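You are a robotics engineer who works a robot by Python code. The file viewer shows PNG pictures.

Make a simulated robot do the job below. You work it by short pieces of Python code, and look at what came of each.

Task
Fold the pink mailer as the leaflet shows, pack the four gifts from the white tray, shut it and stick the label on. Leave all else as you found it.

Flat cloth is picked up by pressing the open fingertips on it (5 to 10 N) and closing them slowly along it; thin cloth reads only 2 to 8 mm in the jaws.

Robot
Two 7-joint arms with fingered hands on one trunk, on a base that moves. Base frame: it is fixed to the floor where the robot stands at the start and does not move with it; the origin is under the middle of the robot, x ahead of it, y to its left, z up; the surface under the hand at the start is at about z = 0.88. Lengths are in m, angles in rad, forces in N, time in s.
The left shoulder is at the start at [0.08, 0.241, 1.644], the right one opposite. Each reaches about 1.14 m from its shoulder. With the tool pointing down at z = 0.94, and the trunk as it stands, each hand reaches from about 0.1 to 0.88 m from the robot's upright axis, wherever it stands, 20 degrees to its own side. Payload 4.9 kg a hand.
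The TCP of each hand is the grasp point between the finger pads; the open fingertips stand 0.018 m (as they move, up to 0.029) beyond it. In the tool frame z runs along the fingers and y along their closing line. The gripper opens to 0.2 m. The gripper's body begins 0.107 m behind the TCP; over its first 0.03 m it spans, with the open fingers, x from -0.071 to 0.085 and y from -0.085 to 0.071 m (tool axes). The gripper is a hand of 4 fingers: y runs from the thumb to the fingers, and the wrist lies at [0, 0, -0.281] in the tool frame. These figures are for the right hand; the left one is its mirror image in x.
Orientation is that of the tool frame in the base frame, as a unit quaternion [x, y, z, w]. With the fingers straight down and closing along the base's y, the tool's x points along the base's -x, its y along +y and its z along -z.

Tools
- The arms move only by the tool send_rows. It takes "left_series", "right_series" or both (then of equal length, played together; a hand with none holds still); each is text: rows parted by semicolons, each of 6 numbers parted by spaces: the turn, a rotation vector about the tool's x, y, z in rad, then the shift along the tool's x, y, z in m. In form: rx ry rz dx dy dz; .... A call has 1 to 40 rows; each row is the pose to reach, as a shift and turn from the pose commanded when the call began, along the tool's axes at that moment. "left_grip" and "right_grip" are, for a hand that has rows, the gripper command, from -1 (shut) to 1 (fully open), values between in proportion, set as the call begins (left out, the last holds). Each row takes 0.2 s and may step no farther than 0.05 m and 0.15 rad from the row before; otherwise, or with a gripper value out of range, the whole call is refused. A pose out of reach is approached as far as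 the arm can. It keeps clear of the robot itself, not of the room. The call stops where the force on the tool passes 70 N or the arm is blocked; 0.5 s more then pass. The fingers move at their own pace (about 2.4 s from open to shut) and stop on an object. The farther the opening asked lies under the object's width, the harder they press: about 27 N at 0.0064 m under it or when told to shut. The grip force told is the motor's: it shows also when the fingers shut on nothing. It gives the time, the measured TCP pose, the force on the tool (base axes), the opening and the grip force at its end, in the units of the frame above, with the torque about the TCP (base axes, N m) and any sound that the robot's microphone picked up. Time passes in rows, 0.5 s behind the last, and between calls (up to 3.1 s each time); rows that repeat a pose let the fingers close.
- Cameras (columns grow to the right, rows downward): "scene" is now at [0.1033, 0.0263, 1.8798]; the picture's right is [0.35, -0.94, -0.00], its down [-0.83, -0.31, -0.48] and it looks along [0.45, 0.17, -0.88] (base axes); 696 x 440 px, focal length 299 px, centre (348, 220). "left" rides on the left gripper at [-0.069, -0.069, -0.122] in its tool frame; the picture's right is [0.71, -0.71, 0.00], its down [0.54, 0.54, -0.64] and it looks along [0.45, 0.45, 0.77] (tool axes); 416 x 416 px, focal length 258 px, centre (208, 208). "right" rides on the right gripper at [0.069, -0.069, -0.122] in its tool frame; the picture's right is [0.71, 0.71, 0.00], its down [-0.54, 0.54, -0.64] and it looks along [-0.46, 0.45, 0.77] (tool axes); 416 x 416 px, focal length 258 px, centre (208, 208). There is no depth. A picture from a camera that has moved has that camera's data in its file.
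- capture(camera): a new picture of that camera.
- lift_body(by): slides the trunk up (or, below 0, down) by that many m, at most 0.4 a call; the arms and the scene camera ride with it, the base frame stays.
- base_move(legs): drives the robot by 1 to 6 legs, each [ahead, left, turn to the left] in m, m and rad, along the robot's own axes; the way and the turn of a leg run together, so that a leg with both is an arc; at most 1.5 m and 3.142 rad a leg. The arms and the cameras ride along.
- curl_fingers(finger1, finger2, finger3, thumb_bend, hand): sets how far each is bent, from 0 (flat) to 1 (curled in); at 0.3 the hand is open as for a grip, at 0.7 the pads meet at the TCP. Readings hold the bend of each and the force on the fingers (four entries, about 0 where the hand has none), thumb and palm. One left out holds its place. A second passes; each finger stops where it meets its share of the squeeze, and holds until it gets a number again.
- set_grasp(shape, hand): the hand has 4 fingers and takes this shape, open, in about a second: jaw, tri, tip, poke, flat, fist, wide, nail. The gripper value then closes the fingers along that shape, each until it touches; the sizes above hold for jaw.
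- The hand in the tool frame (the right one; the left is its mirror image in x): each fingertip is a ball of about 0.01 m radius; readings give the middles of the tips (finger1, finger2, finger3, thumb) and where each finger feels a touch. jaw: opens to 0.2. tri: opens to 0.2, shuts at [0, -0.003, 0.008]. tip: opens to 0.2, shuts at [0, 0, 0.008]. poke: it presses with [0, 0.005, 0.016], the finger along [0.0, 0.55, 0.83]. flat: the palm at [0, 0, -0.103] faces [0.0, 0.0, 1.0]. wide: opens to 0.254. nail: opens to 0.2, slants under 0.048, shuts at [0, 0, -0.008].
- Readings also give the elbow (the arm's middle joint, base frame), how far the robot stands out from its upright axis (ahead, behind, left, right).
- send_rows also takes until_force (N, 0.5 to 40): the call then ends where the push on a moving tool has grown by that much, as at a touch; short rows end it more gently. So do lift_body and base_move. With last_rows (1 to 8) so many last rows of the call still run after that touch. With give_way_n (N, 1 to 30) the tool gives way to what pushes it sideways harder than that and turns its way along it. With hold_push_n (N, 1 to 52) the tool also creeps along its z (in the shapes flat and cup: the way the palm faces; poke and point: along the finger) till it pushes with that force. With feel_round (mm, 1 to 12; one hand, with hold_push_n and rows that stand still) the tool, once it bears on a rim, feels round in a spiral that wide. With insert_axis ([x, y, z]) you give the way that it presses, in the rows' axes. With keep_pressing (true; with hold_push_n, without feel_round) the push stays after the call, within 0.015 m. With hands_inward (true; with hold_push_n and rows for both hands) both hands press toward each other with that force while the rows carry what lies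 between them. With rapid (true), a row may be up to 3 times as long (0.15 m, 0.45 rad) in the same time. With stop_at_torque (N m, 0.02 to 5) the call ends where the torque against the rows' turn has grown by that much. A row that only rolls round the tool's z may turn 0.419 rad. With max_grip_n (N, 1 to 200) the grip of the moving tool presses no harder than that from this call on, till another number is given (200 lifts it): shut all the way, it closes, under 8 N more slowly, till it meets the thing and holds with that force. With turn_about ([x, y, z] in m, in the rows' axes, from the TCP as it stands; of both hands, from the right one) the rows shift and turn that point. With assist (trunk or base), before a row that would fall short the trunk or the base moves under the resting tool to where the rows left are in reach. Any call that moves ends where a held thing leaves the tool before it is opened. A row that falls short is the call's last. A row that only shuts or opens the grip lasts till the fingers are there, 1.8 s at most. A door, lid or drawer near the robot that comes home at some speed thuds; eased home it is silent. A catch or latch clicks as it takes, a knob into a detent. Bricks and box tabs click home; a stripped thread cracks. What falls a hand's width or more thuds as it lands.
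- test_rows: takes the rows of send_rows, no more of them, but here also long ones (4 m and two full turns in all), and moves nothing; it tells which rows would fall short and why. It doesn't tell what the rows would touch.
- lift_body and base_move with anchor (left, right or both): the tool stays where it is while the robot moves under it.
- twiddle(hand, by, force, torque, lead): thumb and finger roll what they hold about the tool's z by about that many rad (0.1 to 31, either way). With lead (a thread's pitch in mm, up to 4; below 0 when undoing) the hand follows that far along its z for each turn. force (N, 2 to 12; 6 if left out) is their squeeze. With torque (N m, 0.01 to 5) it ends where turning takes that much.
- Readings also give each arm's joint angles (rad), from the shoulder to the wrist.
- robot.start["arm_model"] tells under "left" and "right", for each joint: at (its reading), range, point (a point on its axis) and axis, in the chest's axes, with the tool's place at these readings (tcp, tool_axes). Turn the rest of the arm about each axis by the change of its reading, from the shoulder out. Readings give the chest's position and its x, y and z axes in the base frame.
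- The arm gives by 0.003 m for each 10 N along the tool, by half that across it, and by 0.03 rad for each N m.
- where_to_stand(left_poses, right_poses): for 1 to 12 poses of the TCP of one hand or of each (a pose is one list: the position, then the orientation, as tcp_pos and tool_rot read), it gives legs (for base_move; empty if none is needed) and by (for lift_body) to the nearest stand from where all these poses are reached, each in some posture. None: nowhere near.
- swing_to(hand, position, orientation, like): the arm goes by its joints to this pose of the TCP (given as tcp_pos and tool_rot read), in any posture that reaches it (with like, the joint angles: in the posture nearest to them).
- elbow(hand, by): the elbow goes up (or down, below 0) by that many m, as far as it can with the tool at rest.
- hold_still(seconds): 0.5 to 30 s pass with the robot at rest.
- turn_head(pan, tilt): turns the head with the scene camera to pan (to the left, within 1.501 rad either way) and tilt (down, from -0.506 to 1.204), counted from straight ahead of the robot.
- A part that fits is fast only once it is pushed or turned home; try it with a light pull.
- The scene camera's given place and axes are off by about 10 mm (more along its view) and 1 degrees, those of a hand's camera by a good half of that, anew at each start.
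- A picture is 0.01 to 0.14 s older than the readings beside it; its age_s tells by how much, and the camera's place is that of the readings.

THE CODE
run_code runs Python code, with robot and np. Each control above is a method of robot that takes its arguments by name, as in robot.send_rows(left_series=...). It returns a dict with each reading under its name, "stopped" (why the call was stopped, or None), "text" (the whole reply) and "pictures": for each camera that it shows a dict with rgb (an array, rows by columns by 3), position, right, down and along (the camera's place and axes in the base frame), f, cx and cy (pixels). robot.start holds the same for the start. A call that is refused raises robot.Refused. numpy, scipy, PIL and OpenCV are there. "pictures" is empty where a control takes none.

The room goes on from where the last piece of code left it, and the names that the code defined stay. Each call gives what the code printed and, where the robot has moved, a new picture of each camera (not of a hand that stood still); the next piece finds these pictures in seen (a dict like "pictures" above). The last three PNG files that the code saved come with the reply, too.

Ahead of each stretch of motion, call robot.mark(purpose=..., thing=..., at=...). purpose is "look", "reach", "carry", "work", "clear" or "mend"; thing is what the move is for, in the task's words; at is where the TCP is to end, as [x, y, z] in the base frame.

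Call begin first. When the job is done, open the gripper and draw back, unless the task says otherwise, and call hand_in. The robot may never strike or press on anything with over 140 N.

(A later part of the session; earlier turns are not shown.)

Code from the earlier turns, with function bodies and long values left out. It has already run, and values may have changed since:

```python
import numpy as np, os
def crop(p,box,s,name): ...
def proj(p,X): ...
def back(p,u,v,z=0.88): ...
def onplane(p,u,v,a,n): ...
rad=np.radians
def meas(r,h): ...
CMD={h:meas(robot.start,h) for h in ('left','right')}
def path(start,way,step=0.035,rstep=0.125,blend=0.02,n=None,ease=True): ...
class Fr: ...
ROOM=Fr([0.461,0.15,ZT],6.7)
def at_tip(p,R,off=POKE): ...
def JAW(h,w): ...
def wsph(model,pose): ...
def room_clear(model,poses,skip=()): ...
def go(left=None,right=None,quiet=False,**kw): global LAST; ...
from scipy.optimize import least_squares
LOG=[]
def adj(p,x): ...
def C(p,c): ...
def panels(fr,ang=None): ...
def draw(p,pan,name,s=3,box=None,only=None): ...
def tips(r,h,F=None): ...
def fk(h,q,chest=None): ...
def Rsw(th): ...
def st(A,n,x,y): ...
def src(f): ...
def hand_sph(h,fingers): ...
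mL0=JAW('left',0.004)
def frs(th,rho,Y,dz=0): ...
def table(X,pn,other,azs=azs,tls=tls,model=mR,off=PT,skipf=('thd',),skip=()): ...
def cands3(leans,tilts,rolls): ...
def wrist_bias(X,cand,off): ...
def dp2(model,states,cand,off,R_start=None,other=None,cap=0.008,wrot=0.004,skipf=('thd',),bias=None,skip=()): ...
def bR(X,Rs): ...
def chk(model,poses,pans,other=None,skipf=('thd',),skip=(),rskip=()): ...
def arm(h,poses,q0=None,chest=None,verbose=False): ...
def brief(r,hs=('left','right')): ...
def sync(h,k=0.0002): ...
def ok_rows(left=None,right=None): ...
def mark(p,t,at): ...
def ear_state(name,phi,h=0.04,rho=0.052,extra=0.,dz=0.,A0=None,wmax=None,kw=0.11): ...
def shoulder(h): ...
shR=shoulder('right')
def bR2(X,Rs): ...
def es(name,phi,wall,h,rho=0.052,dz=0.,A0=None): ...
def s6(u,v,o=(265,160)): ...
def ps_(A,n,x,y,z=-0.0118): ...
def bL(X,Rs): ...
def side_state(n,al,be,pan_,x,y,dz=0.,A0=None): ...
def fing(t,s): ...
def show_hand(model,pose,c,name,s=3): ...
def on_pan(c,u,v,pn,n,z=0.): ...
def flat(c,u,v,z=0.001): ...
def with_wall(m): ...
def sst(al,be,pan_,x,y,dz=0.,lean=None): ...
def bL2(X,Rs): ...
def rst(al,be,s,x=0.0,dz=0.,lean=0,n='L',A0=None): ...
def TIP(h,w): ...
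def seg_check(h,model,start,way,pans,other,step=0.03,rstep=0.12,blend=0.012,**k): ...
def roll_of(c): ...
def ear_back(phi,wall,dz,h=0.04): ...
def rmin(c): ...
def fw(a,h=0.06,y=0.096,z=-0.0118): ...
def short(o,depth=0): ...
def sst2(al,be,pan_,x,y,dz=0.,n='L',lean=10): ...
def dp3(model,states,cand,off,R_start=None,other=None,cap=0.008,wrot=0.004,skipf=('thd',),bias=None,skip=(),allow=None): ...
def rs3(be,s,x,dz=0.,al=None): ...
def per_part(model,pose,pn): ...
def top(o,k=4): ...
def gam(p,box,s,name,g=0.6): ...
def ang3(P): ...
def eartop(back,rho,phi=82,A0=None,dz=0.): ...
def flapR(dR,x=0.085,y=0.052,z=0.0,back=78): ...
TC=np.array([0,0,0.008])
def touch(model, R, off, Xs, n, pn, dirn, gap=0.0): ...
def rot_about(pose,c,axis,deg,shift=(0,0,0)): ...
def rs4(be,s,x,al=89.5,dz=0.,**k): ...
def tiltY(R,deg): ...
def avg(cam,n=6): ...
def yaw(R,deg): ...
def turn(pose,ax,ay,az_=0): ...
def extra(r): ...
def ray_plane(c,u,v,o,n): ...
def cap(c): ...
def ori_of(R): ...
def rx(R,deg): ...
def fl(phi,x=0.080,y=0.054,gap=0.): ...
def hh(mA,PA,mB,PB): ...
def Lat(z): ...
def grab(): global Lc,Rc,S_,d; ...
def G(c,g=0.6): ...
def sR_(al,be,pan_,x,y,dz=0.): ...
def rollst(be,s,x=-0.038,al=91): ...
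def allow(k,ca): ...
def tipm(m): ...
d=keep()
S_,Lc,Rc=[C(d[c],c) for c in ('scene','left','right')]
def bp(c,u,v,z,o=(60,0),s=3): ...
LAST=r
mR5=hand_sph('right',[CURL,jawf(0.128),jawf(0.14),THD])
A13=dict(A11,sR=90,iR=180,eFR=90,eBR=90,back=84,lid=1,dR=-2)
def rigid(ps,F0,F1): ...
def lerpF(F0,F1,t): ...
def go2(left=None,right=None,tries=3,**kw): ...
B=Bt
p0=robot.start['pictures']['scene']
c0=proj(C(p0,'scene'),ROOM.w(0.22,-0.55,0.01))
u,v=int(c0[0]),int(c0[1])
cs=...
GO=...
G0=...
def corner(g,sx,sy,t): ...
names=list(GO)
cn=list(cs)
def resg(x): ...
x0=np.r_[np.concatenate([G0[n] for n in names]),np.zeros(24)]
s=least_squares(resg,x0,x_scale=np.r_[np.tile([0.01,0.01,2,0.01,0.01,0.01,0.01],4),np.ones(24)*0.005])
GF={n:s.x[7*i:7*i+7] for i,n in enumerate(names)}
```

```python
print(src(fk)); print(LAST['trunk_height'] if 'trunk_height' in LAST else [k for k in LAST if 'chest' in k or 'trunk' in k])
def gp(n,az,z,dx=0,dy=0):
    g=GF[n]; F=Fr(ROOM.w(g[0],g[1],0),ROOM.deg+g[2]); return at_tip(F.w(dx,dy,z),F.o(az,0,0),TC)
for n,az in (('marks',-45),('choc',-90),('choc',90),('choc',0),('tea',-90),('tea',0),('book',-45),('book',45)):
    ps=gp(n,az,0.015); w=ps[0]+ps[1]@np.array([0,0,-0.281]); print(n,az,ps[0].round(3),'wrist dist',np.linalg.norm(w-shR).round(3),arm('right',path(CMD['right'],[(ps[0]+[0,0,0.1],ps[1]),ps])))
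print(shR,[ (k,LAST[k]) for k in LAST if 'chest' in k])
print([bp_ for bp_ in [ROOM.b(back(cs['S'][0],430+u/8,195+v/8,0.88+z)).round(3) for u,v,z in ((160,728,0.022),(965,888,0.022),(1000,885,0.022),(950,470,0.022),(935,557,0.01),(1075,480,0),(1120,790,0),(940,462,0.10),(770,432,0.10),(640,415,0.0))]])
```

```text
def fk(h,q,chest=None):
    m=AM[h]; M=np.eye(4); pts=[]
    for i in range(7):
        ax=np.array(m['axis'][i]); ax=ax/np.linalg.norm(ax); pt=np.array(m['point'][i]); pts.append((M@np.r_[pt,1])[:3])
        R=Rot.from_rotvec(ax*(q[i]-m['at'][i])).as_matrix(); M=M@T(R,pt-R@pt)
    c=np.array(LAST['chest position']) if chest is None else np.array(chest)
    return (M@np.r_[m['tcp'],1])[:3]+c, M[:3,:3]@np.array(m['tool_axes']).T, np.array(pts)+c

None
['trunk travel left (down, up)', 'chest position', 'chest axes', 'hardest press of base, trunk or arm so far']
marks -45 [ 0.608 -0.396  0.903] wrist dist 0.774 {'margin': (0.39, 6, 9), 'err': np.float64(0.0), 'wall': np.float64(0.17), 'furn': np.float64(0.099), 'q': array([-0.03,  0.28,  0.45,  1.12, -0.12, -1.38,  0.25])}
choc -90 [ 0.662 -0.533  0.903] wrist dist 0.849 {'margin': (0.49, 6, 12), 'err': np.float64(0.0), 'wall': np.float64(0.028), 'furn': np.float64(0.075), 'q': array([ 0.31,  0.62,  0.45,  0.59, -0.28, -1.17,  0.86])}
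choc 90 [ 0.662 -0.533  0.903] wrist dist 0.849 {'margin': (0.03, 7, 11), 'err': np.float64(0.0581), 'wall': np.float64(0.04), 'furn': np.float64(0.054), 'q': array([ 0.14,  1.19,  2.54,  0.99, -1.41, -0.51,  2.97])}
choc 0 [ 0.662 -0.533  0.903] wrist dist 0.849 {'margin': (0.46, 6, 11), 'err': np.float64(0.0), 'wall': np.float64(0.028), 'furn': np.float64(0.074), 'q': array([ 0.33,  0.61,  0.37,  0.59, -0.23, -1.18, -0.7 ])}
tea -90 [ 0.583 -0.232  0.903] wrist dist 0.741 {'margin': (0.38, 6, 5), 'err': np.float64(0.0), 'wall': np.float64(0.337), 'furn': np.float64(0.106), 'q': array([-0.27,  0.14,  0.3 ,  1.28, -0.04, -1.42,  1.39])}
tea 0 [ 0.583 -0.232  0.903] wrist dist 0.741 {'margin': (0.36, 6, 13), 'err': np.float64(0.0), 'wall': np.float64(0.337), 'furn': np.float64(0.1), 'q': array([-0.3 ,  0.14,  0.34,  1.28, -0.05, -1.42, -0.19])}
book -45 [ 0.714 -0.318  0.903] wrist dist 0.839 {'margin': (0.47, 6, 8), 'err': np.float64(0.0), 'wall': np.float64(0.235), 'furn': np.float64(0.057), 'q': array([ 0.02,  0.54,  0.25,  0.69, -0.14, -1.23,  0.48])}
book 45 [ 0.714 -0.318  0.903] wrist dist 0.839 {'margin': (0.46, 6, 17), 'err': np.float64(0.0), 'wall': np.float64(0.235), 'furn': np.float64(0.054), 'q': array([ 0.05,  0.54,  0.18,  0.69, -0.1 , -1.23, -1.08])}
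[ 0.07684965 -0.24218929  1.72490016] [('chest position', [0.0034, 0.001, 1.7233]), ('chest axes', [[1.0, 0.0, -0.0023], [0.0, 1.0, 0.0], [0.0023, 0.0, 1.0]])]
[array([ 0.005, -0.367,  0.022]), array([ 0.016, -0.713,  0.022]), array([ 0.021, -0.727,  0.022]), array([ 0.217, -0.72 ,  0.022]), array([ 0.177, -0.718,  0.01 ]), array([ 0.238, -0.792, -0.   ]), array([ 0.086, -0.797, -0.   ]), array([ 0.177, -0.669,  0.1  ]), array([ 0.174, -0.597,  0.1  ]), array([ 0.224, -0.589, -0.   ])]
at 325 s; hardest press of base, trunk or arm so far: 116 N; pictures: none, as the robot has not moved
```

```python
pn=panels(B,A13)
RP=B.o(-42,25,-20)
wayL=[at_tip(B.w(0.02,0.035,0.06),RP,TC),at_tip(B.w(-0.01,0.05,0.13),RP,TC),at_tip(B.w(-0.03,0.235,0.15),RP,TC)]
cR=CMD['right']
g=GF['marks']; Fm=Fr(ROOM.w(g[0],g[1],0),ROOM.deg+g[2])
wayR=[(cR[0]+B.R@np.array([0,0.006,0.04]),cR[1]),(cR[0]+B.R@np.array([0,0.004,0.085]),cR[1]),at_tip(ROOM.w(0.05,-0.36,0.14),Fm.o(-68,12,0),TC)]
nn=10; PL=path(CMD['left'],wayL,n=nn,step=0.035); PR=path(cR,wayR,n=nn)
print(chk(mL0,path(CMD['left'],wayL,step=0.005)[2:],pn,skipf=()),chk(mR5,path(cR,wayR,step=0.005),pn,skipf=('thd',)),hh(mL0,PL,mR5,PR),arm('left',PL),arm('right',PR),chk(JAW('right',0.2),PR[-1:],pn,skipf=()))
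assert ok_rows(PL,PR)
mark('clear','mailer',PR[-1][0])
r=go2(PL,PR); brief(r)
```

```text
{'pan': (0.0102, 'back', 'f2m', 0), 'room': {'table': (0.024, 'thd', 0)}} {'pan': (0.0137, 'front', 'f3d', 11), 'room': {'table': (0.017, 'f3d', 0), 'trayrim': (0.022, 'f2d', 0)}} (0.016, 'body', 'cam', 0) {'margin': (0.59, 4, 9), 'err': np.float64(0.0), 'wall': np.float64(0.082), 'furn': np.float64(0.179), 'q': array([-0.11, -0.29,  0.22,  1.97,  0.22, -1.28, -0.75])} {'margin': (0.48, 6, 9), 'err': np.float64(0.0), 'wall': np.float64(0.367), 'furn': np.float64(0.154), 'q': array([-0.4 , -0.1 ,  0.3 ,  1.83,  0.04, -1.53,  1.13])} {'pan': (0.0297, 'dR', 'f1d', 0), 'room': {}}
t 327.2 stopped None
  left [0.5212, 0.2696, 1.0377] F [-0.2, 0.8, -0.3] ff [0.1, 0.0, 0.0, 0.0, 0.0, 0.0] w 0.0018 q [-0.101, -0.29, 0.213, 1.977, 0.216, -1.29, -0.757] elb [-0.0064, 0.2584, 1.2854]
  right [0.5498, -0.2042, 1.0287] F [0.3, -0.3, -0.3] ff [0.0, 0.0, 0.0, 0.1, 0.1, 0.1] w 0.0425 q [-0.374, -0.105, 0.284, 1.841, 0.049, -1.531, 1.129] elb [0.0784, -0.2581, 1.2745]
at 327 s; hardest press of base, trunk or arm so far: 116 N; pictures: scene, right, left
```

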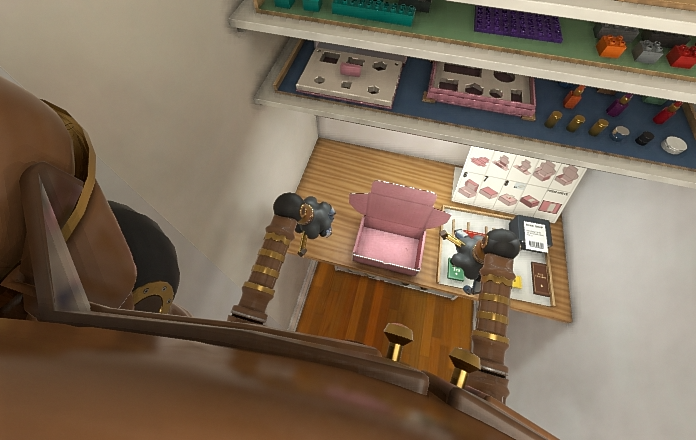

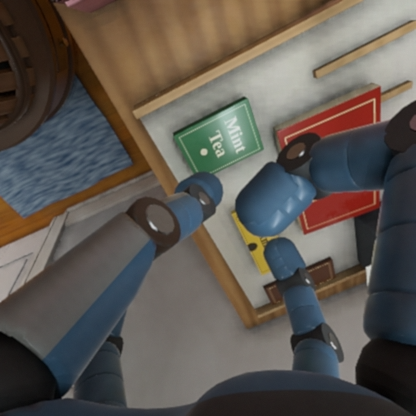

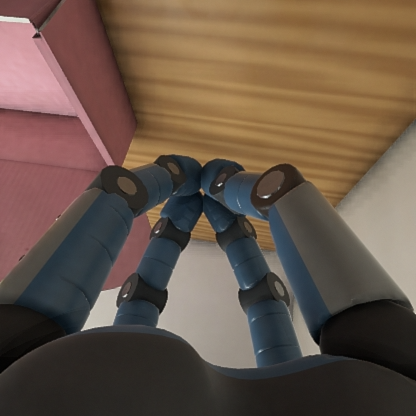

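```python
grab()
mark('reach','bookmarks',Fm.w(0,0,0.023))
r=robot.set_grasp(shape='jaw',hand='right'); LAST=r; print(r['right_fingertips'],r['right_grip_width'])
rc=cap('right'); Rc2=C(rc,'right')
def gbox(n):
    g=GF[n]; V=np.array([corner(g,sx,sy,1) for sx,sy in ((1,1),(1,-1),(-1,-1),(-1,1))]); return (V,None,None)
gam(rc,(0,0,416,416),3,'a.png',0.8); draw(G(Rc2,0.8),{n:gbox(n) for n in GF},'b.png',s=3)
draw(S_,panels(B,A13),'c.png',s=7,box=(330,170,470,290))
```

```text
[[0.104, 0.0004, 0.009], [-0.0005, 0.1077, 0.0082], [-0.1096, -0.0001, 0.008], [-0.0006, -0.106, 0.0099]] 0.1889
at 328 s; hardest press of base, trunk or arm so far: 116 N; pictures: scene, right, a.png, b.png, c.png
```

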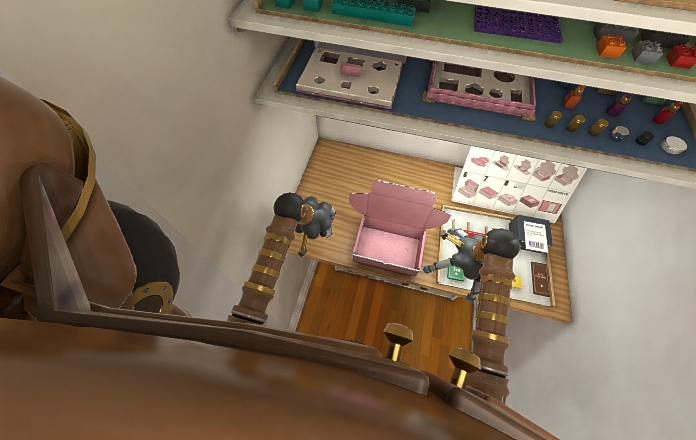

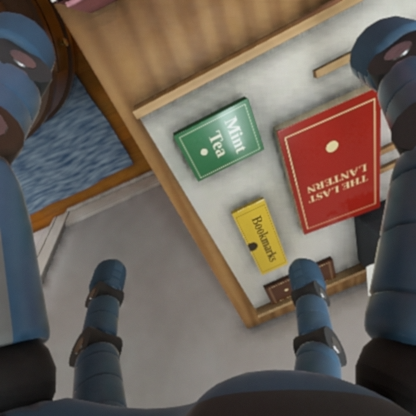

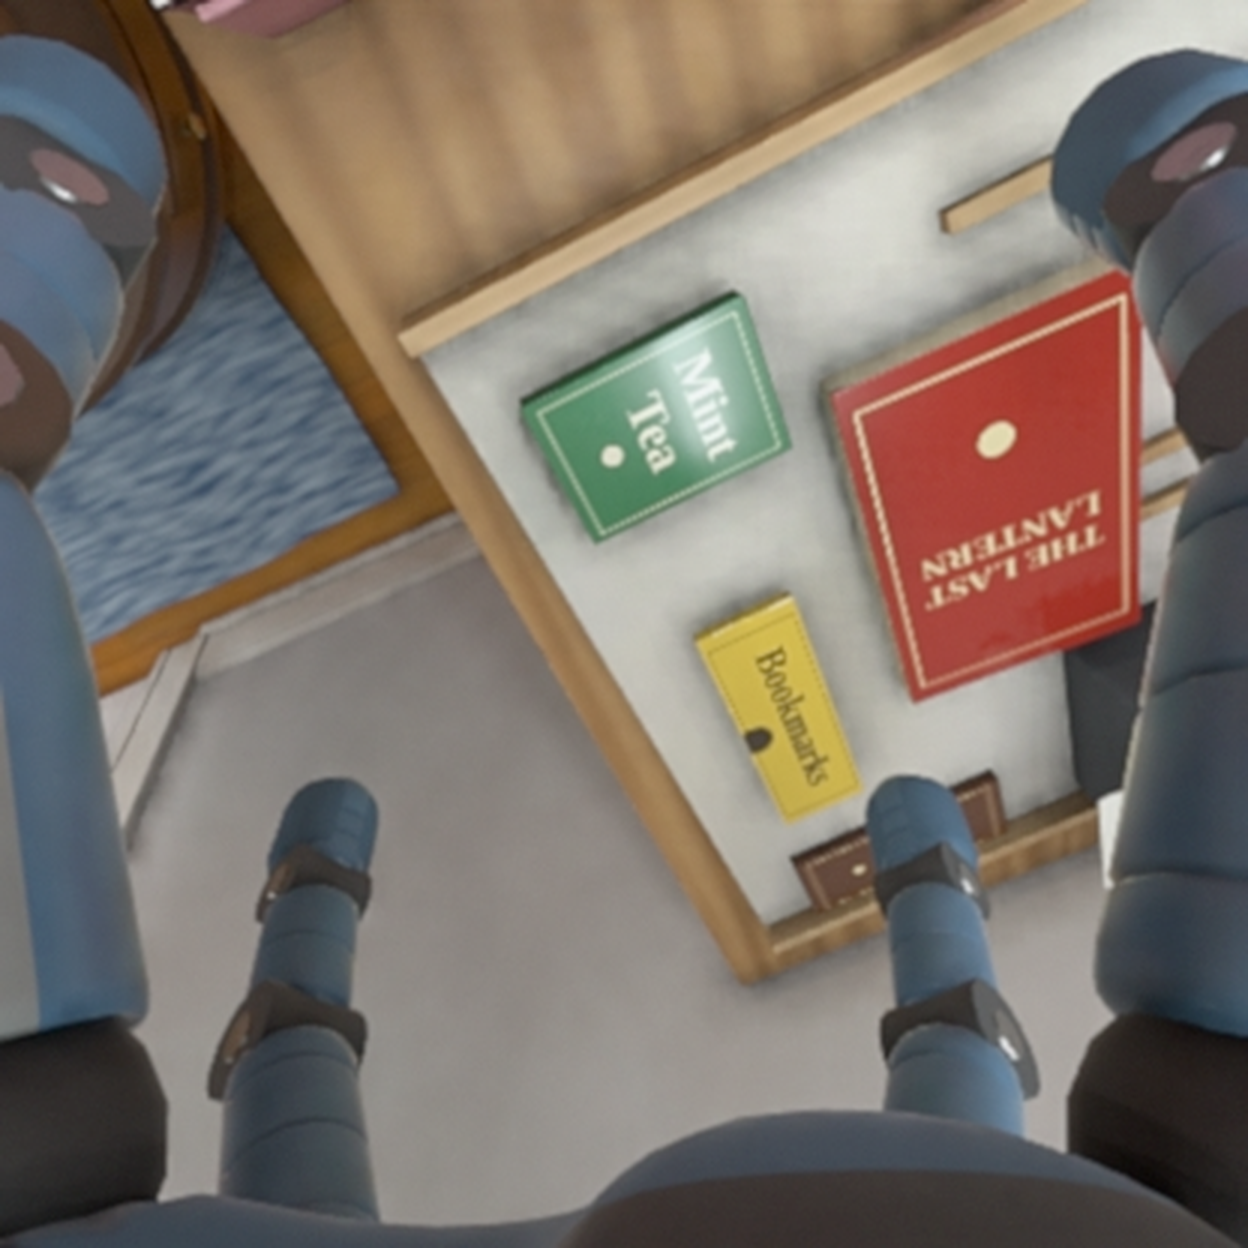

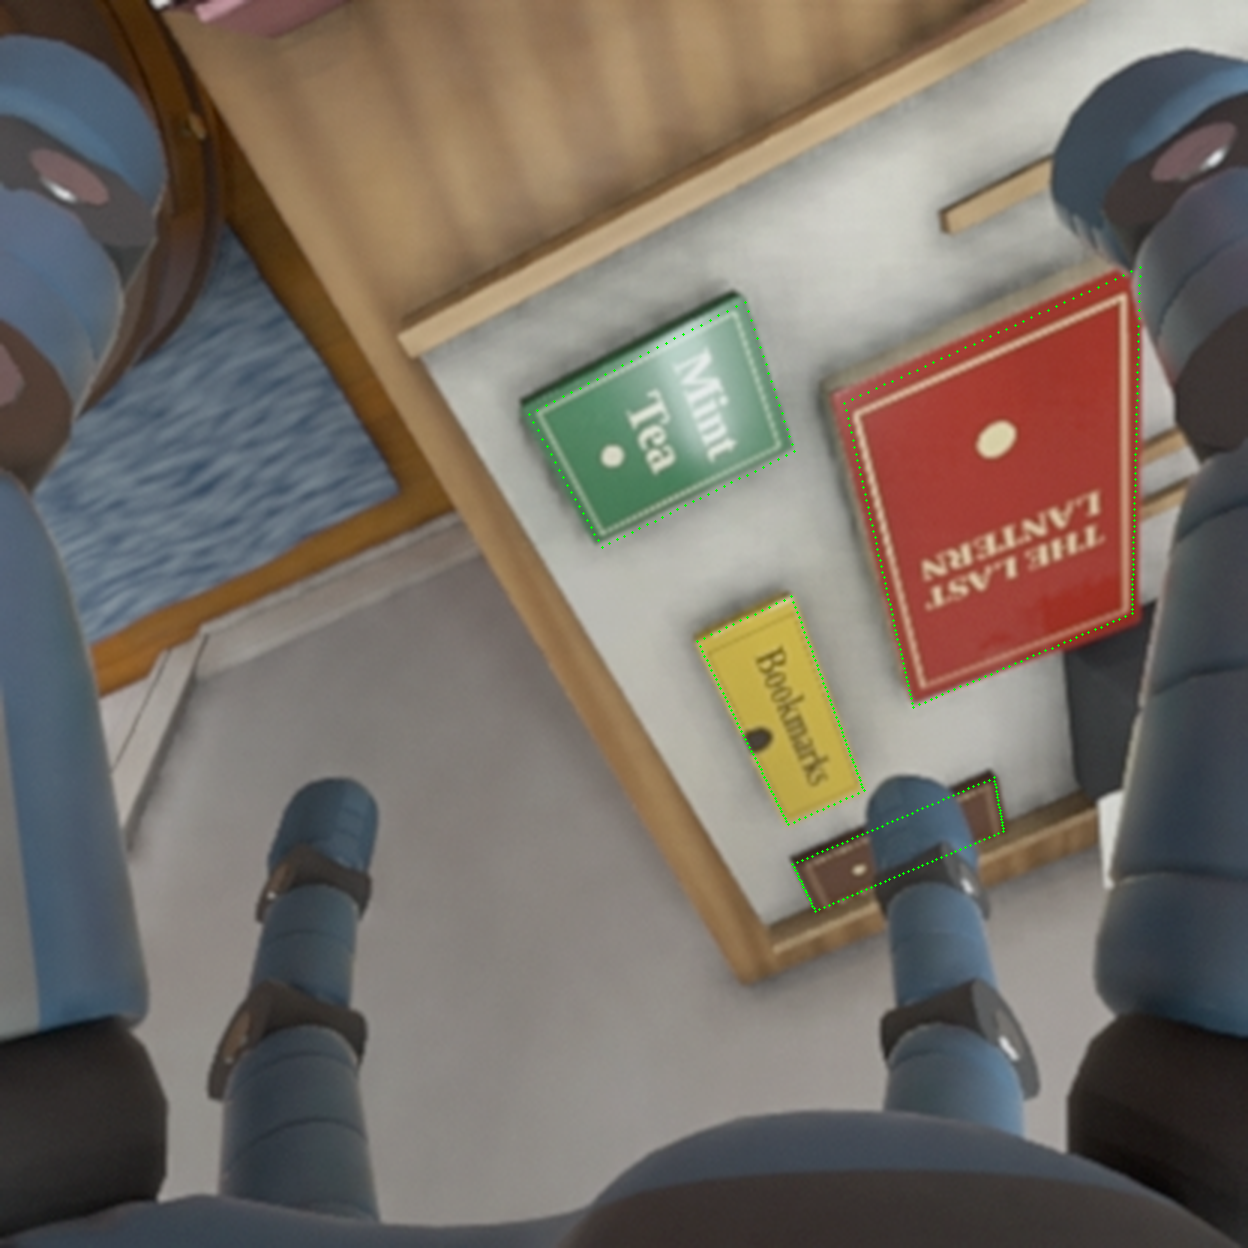

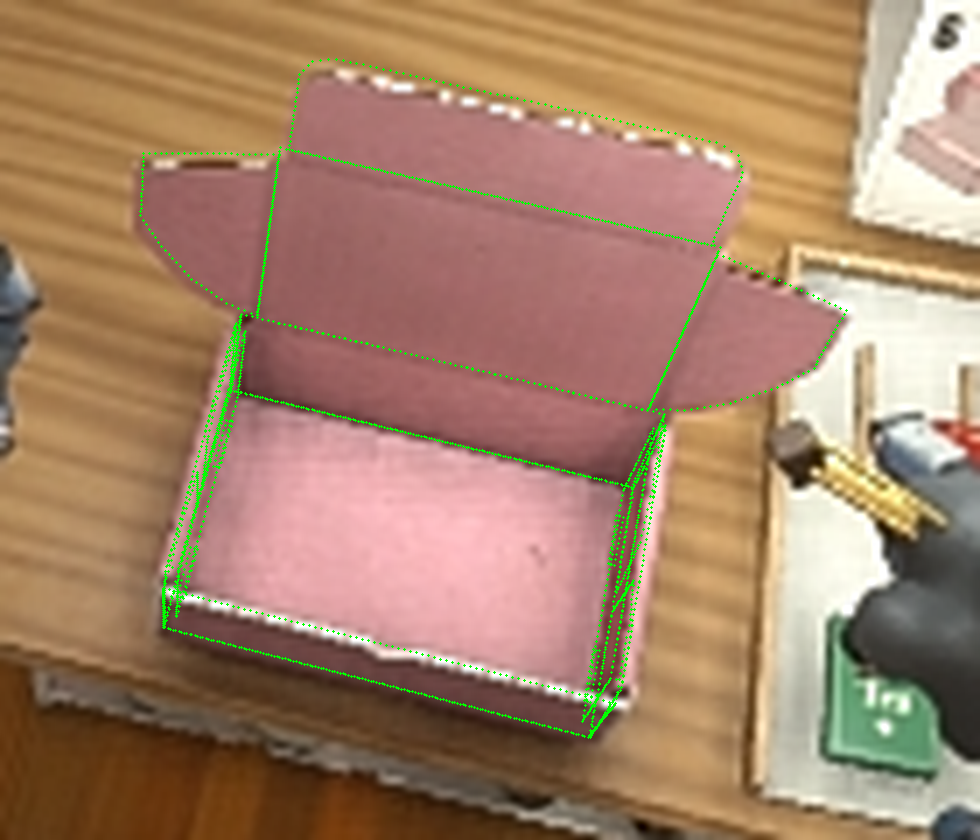

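```python
LOG.append({'scene':d['scene'],'right':rc,'left':None,'r':LAST})
def gv(w): return 2*w/0.2-1
hv=gp('marks',-45,0.062)
way=[at_tip(Fm.w(-0.005,0.03,0.105),Fm.o(-50,3,0),TC),hv]
PR=path(CMD['right'],way); print(len(PR),arm('right',PR),room_clear(JAW('right',0.17),PR[:4]),room_clear(JAW('right',0.11),PR[4:]))
assert ok_rows(right=PR)
r=go2(right=PR,right_grip=gv(0.10)); brief(r,('right',)); print(r['right_fingertips'])
```

```text
8 {'margin': (0.42, 6, 4), 'err': np.float64(0.0), 'wall': np.float64(0.17), 'furn': np.float64(0.114), 'q': array([-0.07,  0.24,  0.46,  1.28, -0.11, -1.5 ,  0.25])} {} {'trayrim': (0.027, 'f1d', 3), 'book': (0.018, 'f1d', 3)}
t 331.1 stopped None
  right [0.6067, -0.3982, 0.951] F [-0.5, 0.0, -0.3] ff [0.0, 0.0, 0.0, 0.0, 0.0, 0.1] w 0.0996 q [-0.126, 0.239, 0.543, 1.306, -0.117, -1.504, 0.229] elb [0.2205, -0.2449, 1.2969]
[[0.0596, 0.0004, 0.0088], [0.0002, 0.0594, 0.0086], [-0.0604, 0.0004, 0.0085], [-0.0001, -0.0599, 0.0079]]
at 331 s; hardest press of base, trunk or arm so far: 116 N; pictures: scene, right
```

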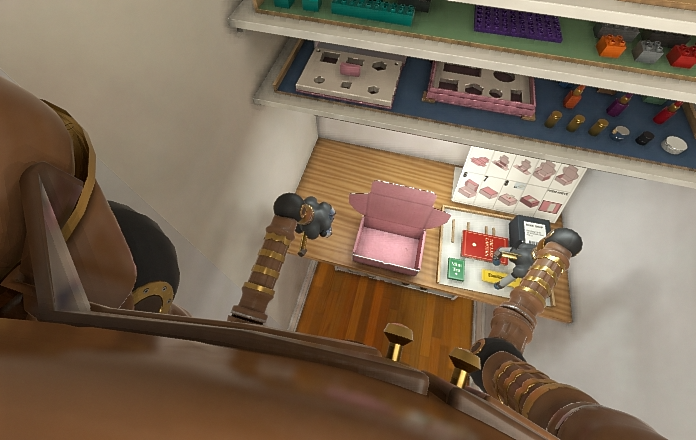

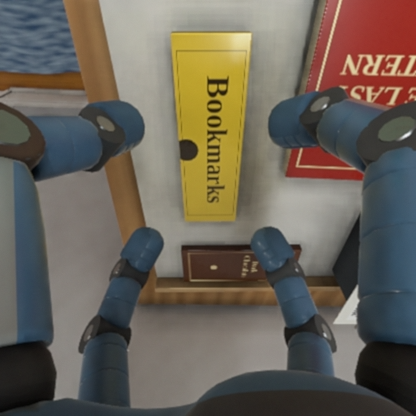

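```python
grab()
draw(G(Rc,0.8),{n:gbox(n) for n in GF},'b.png',s=3,box=(100,0,400,330)); gam(d['right'],(130,225,370,315),5,'a.png',0.7); gam(d['right'],(150,20,330,240),5,'c.png',0.8)
```

```text
at 331 s; hardest press of base, trunk or arm so far: 116 N; pictures: b.png, a.png, c.png
```

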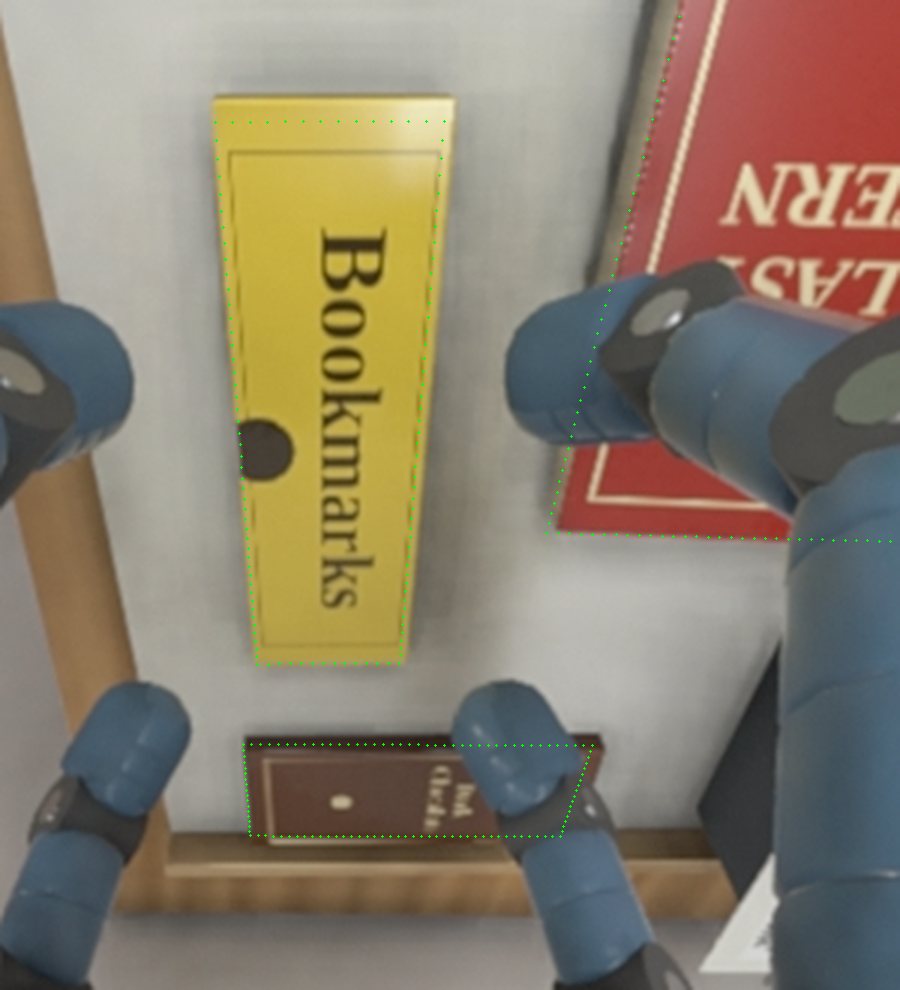

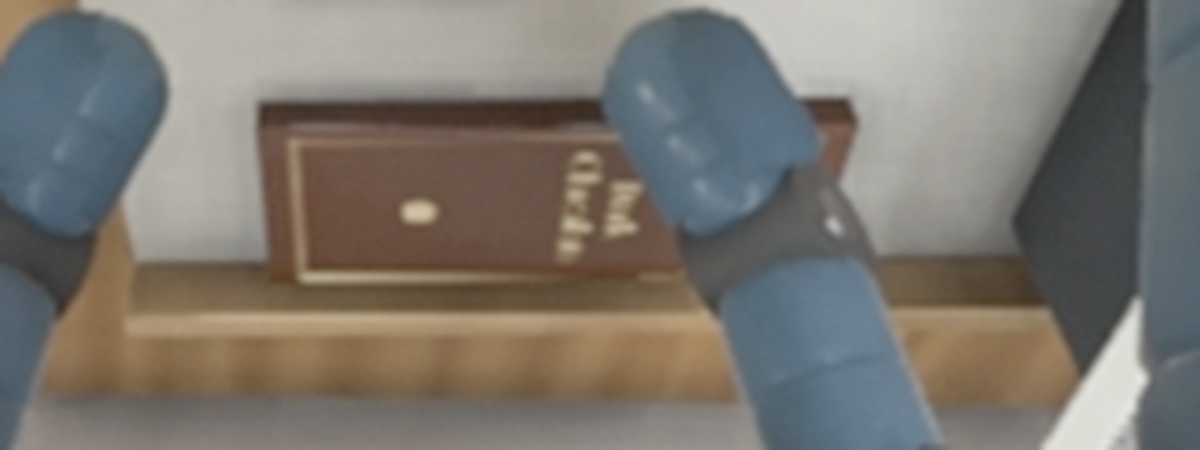

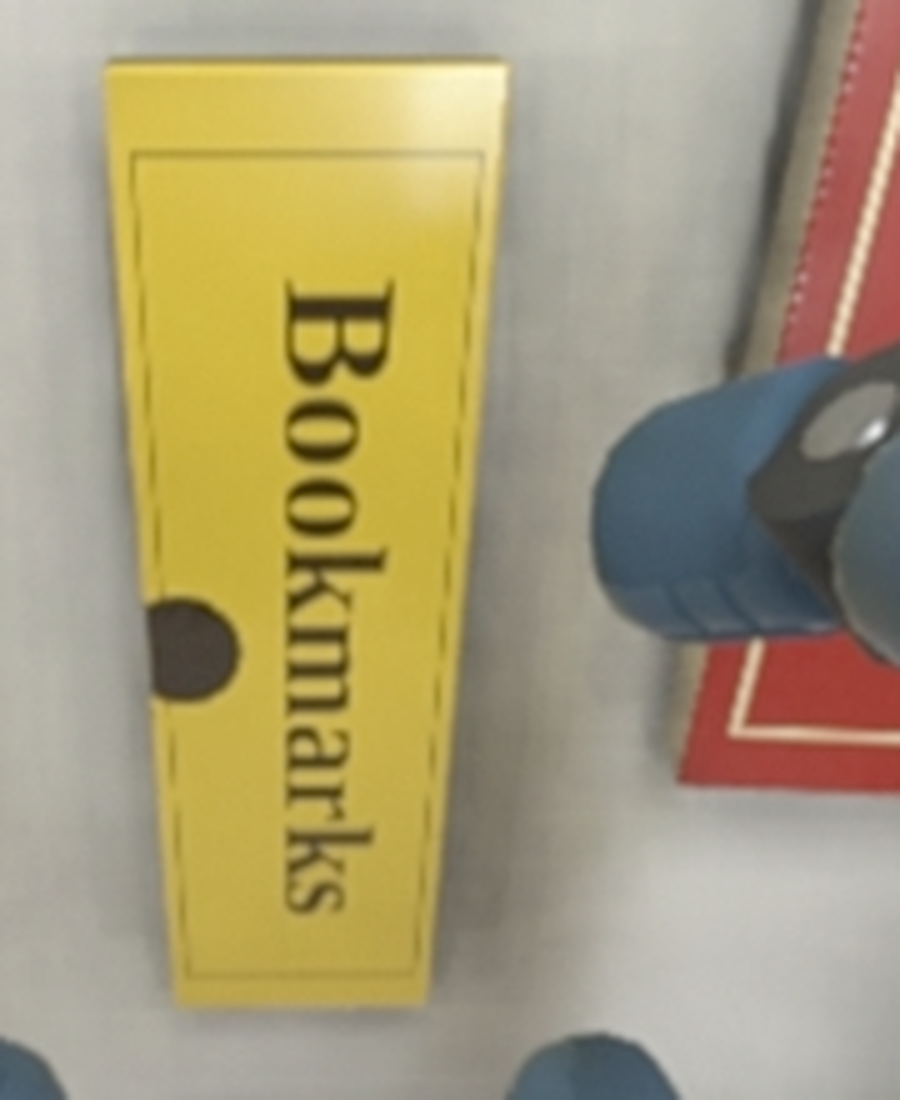

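```python
cs['d']=(Rc2,(0,0),3); cs['e']=(Rc,(0,0),1)
def e5(u,v,o): return (o[0]+u/5,o[1]+v/5)
GO['marks']+=[('d',697,640,-1,1,1),('d',793,598,1,1,1),('d',861,790,1,-1,1),('d',788,823,-1,-1,1),('e',*e5(105,65,(150,20)),-1,1,1),('e',*e5(511,65,(150,20)),1,1,1),('e',*e5(430,1005,(150,20)),1,-1,1),('e',*e5(175,1005,(150,20)),-1,-1,1),('e',*e5(107,57,(150,20)),-1,1,0)]
GO['tea']+=[('d',524,412,-1,1,1),('d',745,300,1,1,1),('d',791,447,1,-1,1),('d',595,542,-1,-1,1),('d',735,292,1,1,0),('d',522,400,-1,1,0)]
GO['book']+=[('d',833,395,-1,1,1),('d',915,702,-1,-1,1),('d',1140,620,1,-1,1),('d',822,378,-1,1,0),('e',*e5(680,782,(150,20)),-1,-1,1)]
GO['choc']=[o for o in GO['choc'] if o[4]==1]+[('d',793,862,-1,1,1),('d',997,778,1,1,1),('e',*e5(258,125,(130,225)),-1,1,1),('e',*e5(858,122,(130,225)),1,1,1),('e',*e5(258,102,(130,225)),-1,1,0),('e',*e5(848,98,(130,225)),1,1,0)]
cn=list(cs)
def resg(x):
    out=[]; nc=len(cn); sh=x[28+6*nc:]
    cams={k:adj(cs[k][0],x[28+6*i:34+6*i]+(0 if k=='S' else sh)) for i,k in enumerate(cn)}
    for i,n in enumerate(names):
        for k,u,v,sx,sy,t in GO[n]:
            _,o,s=cs[k]; out+=list((proj(cams[k],corner(x[7*i:7*i+7],sx,sy,t))-[o[0]+u/s,o[1]+v/s])/0.6)
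    sg=np.concatenate([[0.007]*3+[0.008]*3 if k=='S' else [0.0008]*3+[0.002]*3 for k in cn]+[[0.003]*3+[0.006]*3])
    return np.r_[out,x[28:]/sg,(x[25]-0.059)/0.001]
x0=np.r_[np.concatenate([GF[n] for n in names]),np.zeros(6*len(cn)+6)]
s=least_squares(resg,x0,loss='soft_l1',x_scale=np.r_[np.tile([0.01,0.01,2,0.01,0.01,0.01,0.01],4),np.ones(6*len(cn)+6)*0.005])
GF={n:s.x[7*i:7*i+7] for i,n in enumerate(names)}
for n in names: print(n,GF[n].round(4))
print(s.x[28:].reshape(-1,6).round(4),np.sqrt(np.mean(s.fun**2)))
ce=adj(Rc,s.x[28+6*5:34+6*5]+s.x[-6:])
print('rim foot',[ROOM.b(back(ce,*e5(u,v,(130,225)),0.88+z)).round(4) for u,v,z in ((135,263,0.003),(1015,257,0.003),(128,315,0.02),(1050,308,0.02),(125,333,0.02),(60,395,0),(1000,405,0))])
```

```text
book [ 0.1953 -0.4849  1.4147  0.1093  0.1667  0.0257  0.0131]
tea [ 0.0784 -0.3881  2.2811  0.0782  0.056   0.0263  0.0099]
marks [ 0.0849 -0.552   2.3734  0.0443  0.1392  0.0207  0.0049]
choc [ 0.1227 -0.6944  2.1193  0.1221  0.059   0.0152  0.0059]
[[ 0.0079  0.0001  0.0042 -0.0004 -0.0032 -0.0111]
 [-0.0001  0.0001 -0.      0.0015  0.001  -0.0008]
 [ 0.0001 -0.0001 -0.0001 -0.0002 -0.0009 -0.0003]
 [ 0.      0.0003 -0.0003 -0.0005  0.0002  0.0006]
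 [ 0.0003 -0.0001 -0.0003 -0.0012 -0.0002  0.    ]
 [-0.0002 -0.0004  0.0011  0.0005 -0.0002  0.0003]
 [ 0.0024 -0.0024 -0.0006  0.0001 -0.0014 -0.0016]] 1.2953247994245158
rim foot [array([ 0.0286, -0.733 ,  0.003 ]), array([ 0.2419, -0.7238,  0.003 ]), array([ 0.0298, -0.7289,  0.02  ]), array([ 0.242 , -0.7195,  0.02  ]), array([ 0.0284, -0.7363,  0.02  ]), array([ 0.0019, -0.799 ,  0.    ]), array([ 0.2646, -0.7965,  0.    ])]
at 331 s; hardest press of base, trunk or arm so far: 116 N; pictures: none, as the robot has not moved
```

```python
Fm=Fr(ROOM.w(0.0845,-0.555,0),ROOM.deg+2.4); Rm_=Fm.o(-45,0,0)
def Pm(z): return at_tip(Fm.w(0,0,z),Rm_,TC)
r=go2(right=path(CMD['right'],[Pm(0.031)],n=3),right_grip=gv(0.09)); assert not r['stopped']
r=go2(right=path(CMD['right'],[Pm(0.009)],n=7,ease=False),until_force=2.5); brief(r,('right',)); print(tips(r,'right',Fm).round(4))
```

```text
t 333.7 stopped stopped in row 6 (right hand): the force on the tool changed by as much as was asked; the commanded pose now lies on the row's line, as far along as the tool got
  right [0.6085, -0.3925, 0.9076] F [0.3, -0.3, 0.7] ff [0.0, 0.0, 0.8, 0.0, 0.0, 0.0] w 0.0896 q [-0.108, 0.265, 0.538, 1.166, -0.133, -1.393, 0.234] elb [0.2335, -0.2475, 1.304]
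[[ 0.0374  0.0377  0.0196]
 [ 0.0375 -0.0406  0.0194]
 [-0.0404 -0.0403  0.0197]
 [-0.0405  0.0382  0.0197]]
at 334 s; hardest press of base, trunk or arm so far: 116 N; pictures: scene, right
```

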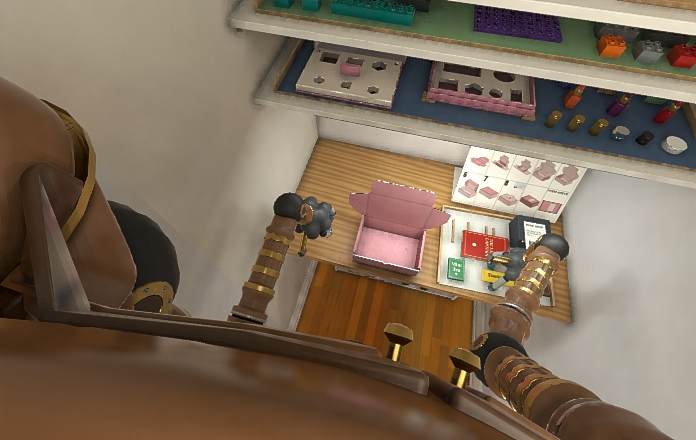

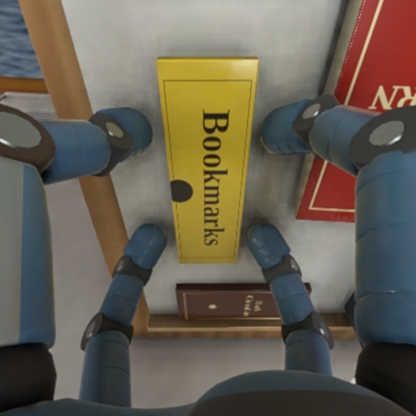

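```python
grab(); sync('right')
c0=(CMD['right'][0]+np.array([0,0,0.0003]),CMD['right'][1])
r=go2(right=[c0]*3,right_grip=-1,max_grip_n=14); brief(r,('right',)); print(r['right_grip_force'],r['right_fingertips'],r['right_touch'])
```

```text
t 335.4 stopped None
  right [0.6084, -0.3924, 0.9074] F [-0.2, 0.2, -1.0] ff [9.8, 7.2, 7.3, 0.1, 9.9, 0.1] w 0.0621 q [-0.106, 0.265, 0.539, 1.166, -0.131, -1.393, 0.232] elb [0.2335, -0.2475, 1.304]
14.5 [[0.0349, 0.0055, 0.0048], [0.0034, 0.0338, 0.0051], [-0.0347, -0.0045, 0.0048], [0.0, -0.0368, 0.0073]] [[0.0323, 0.0029, 0.005], [-0.0003, 0.0317, 0.0048], [-0.0316, -0.0013, 0.0041], [0.005, -0.032, 0.0076]]
at 335 s; hardest press of base, trunk or arm so far: 116 N; pictures: scene, right
```

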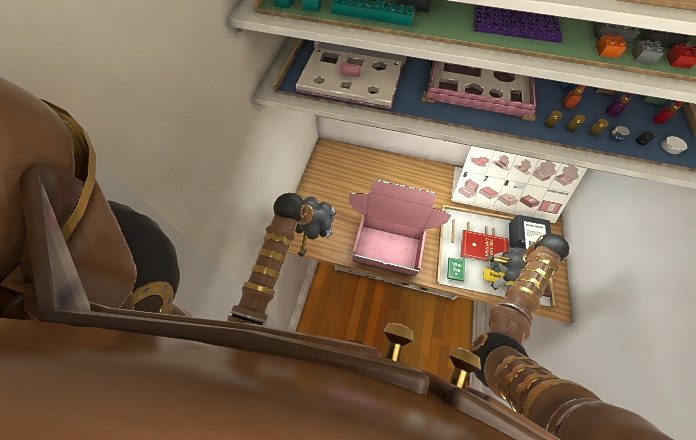

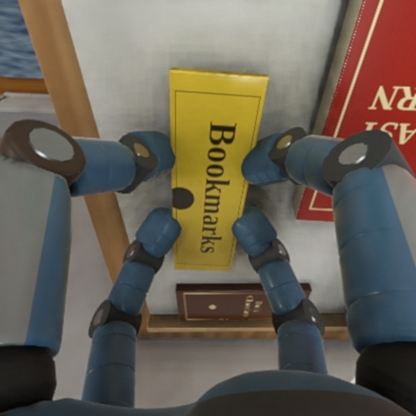

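```python
grab()
def held(c,pts,zt,pose):
    P=np.array([onplane(c,u,v,pose[0]+pose[1][:,2]*zt,pose[1][:,2]) for u,v in pts]); return (P-pose[0])@pose[1]
m=meas(LAST,'right'); Q=held(Rc,[(170,68),(269,77),(230,272),(174,269)],0.003,m); ctr=Q.mean(0); ax=(Q[0]+Q[1]-Q[2]-Q[3]); print(Q.round(4),ctr.round(4),np.degrees(np.arctan2(ax[1],ax[0])))
a_w=m[1]@ax; yawi=np.degrees(np.arctan2(a_w[1],a_w[0]))-90; print('item yaw',yawi)
off=np.array([ctr[0],ctr[1],0.006]); Rp=yaw(m[1],B.deg-yawi); print(ori_of(Rp))
def Pb_(z,x=0.,y=0.,R=None): return at_tip(B.w(x,y,z),Rp if R is None else R,off)
way=[(CMD['right'][0]+np.array([0,0,0.05]),CMD['right'][1]),Pb_(0.122,-0.018,-0.22),Pb_(0.122,-0.012,-0.03),Pb_(0.095,-0.002,0),Pb_(0.03,0,0)]
PR=path(CMD['right'],way,step=0.035,blend=0.025)
mJ=JAW('right',0.055); it=np.array([[*(q[:2]),0.005,0.003] for q in np.r_[Q,(Q+np.roll(Q,1,0))/2]]); mJi=(np.r_[mJ[0],it],mJ[1]+['item']*8)
pn=panels(B,A13); dd=path(CMD['right'],way,step=0.008,blend=0.025)
print(len(PR),chk(mJi,dd[6:],pn,wsph(mL0,CMD['left']),skipf=()),arm('right',PR))
```

```text
[[ 0.0365 -0.0593  0.003 ]
 [ 0.0647 -0.0259  0.003 ]
 [-0.0424  0.0671  0.003 ]
 [-0.0706  0.033   0.003 ]] [-0.003   0.0037  0.003 ] -40.84680208913504
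item yaw 5.002464671926504
(np.float64(-41.0), np.float64(0.2), np.float64(22.1))
17 {'pan': (0.0154, 'front', 'thp', 64), 'room': {'trayrim': (0.034, 'f3d', 0), 'book': (0.035, 'f2d', 0), 'table': (0.018, 'f3d', 64)}, 'other': 0.083} {'margin': (0.32, 6, 8), 'err': np.float64(0.0), 'wall': np.float64(0.174), 'furn': np.float64(0.084), 'q': array([-0.67,  0.29,  0.21,  1.11, -0.06, -1.4 ,  1.11])}
at 335 s; hardest press of base, trunk or arm so far: 116 N; pictures: none, as the robot has not moved
```

```python
assert ok_rows(right=PR)
mark('carry','bookmarks',Pb_(0.014)[0])
r=go(right=PR,quiet=True); brief(r,('right',)); print(r['right_fingertips'])
```

```text
t 339.2 stopped None
  right [0.5736, 0.0412, 0.9175] F [-0.6, 0.5, -1.3] ff [15.1, 12.5, 12.2, 0.0, 15.4, 0.0] w 0.0625 q [-0.67, 0.284, 0.209, 1.131, -0.059, -1.405, 1.105] elb [0.2159, -0.1473, 1.306]
[[0.0368, 0.0027, 0.0062], [0.0008, 0.0353, 0.0065], [-0.0359, -0.0019, 0.0063], [-0.0003, -0.0373, 0.0061]]
at 339 s; hardest press of base, trunk or arm so far: 116 N; pictures: scene, right
```

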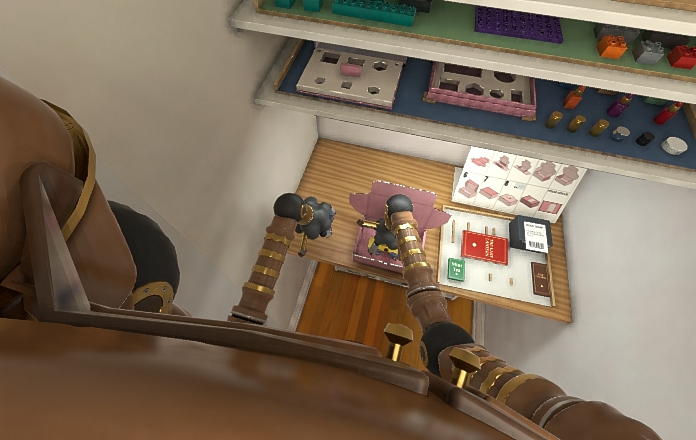

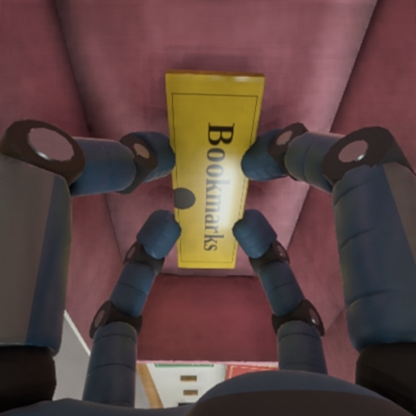

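```python
grab()
r=go(right=path(CMD['right'],[Pb_(0.008)],n=6,ease=False),quiet=True,until_force=2.0); brief(r,('right',)); print(tips(r,'right',B).round(4)); sync('right')
mark('clear','bookmarks',CMD['right'][0]+[0,0,0.1])
r=go2(right=[CMD['right']]*2,right_grip=gv(0.086)); brief(r,('right',))
for i in range(77,len(LOG)): print(i,LOG[i]['r']['time'])
gam(LOG[79]['right'],(330,180,416,320),7,'a.png',0.6); gam(LOG[80]['right'],(290,190,400,340),7,'b.png',0.6); gam(LOG[78]['scene'],(495,205,565,305),10,'c.png',0.7)
```

```text
t 340.0 stopped stopped in row 1 (right hand): the force on the tool changed by as much as was asked; the commanded pose now lies on the row's line, as far along as the tool got
  right [0.5737, 0.0408, 0.9178] F [-0.5, 0.4, 1.4] ff [15.5, 13.4, 13.0, 0.0, 15.6, 0.1] w 0.0628 q [-0.668, 0.283, 0.209, 1.134, -0.059, -1.403, 1.103] elb [0.2146, -0.1453, 1.3073]
[[ 0.0252  0.0297  0.0305]
 [ 0.0263 -0.0191  0.03  ]
 [-0.027  -0.0232  0.0306]
 [-0.0293  0.0276  0.0304]]
t 341.9 stopped None
  right [0.5729, 0.0406, 0.918] F [0.5, -0.2, 0.5] ff [0.0, 0.1, 0.0, 0.0, 0.0, 0.1] w 0.087 q [-0.667, 0.279, 0.209, 1.14, -0.058, -1.405, 1.1] elb [0.2123, -0.148, 1.307]
77 324.7
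78 327.2
79 328.1
80 331.1
81 333.7
82 335.4
83 339.2
at 342 s; hardest press of base, trunk or arm so far: 116 N; pictures: scene, right, a.png, b.png, c.png
```

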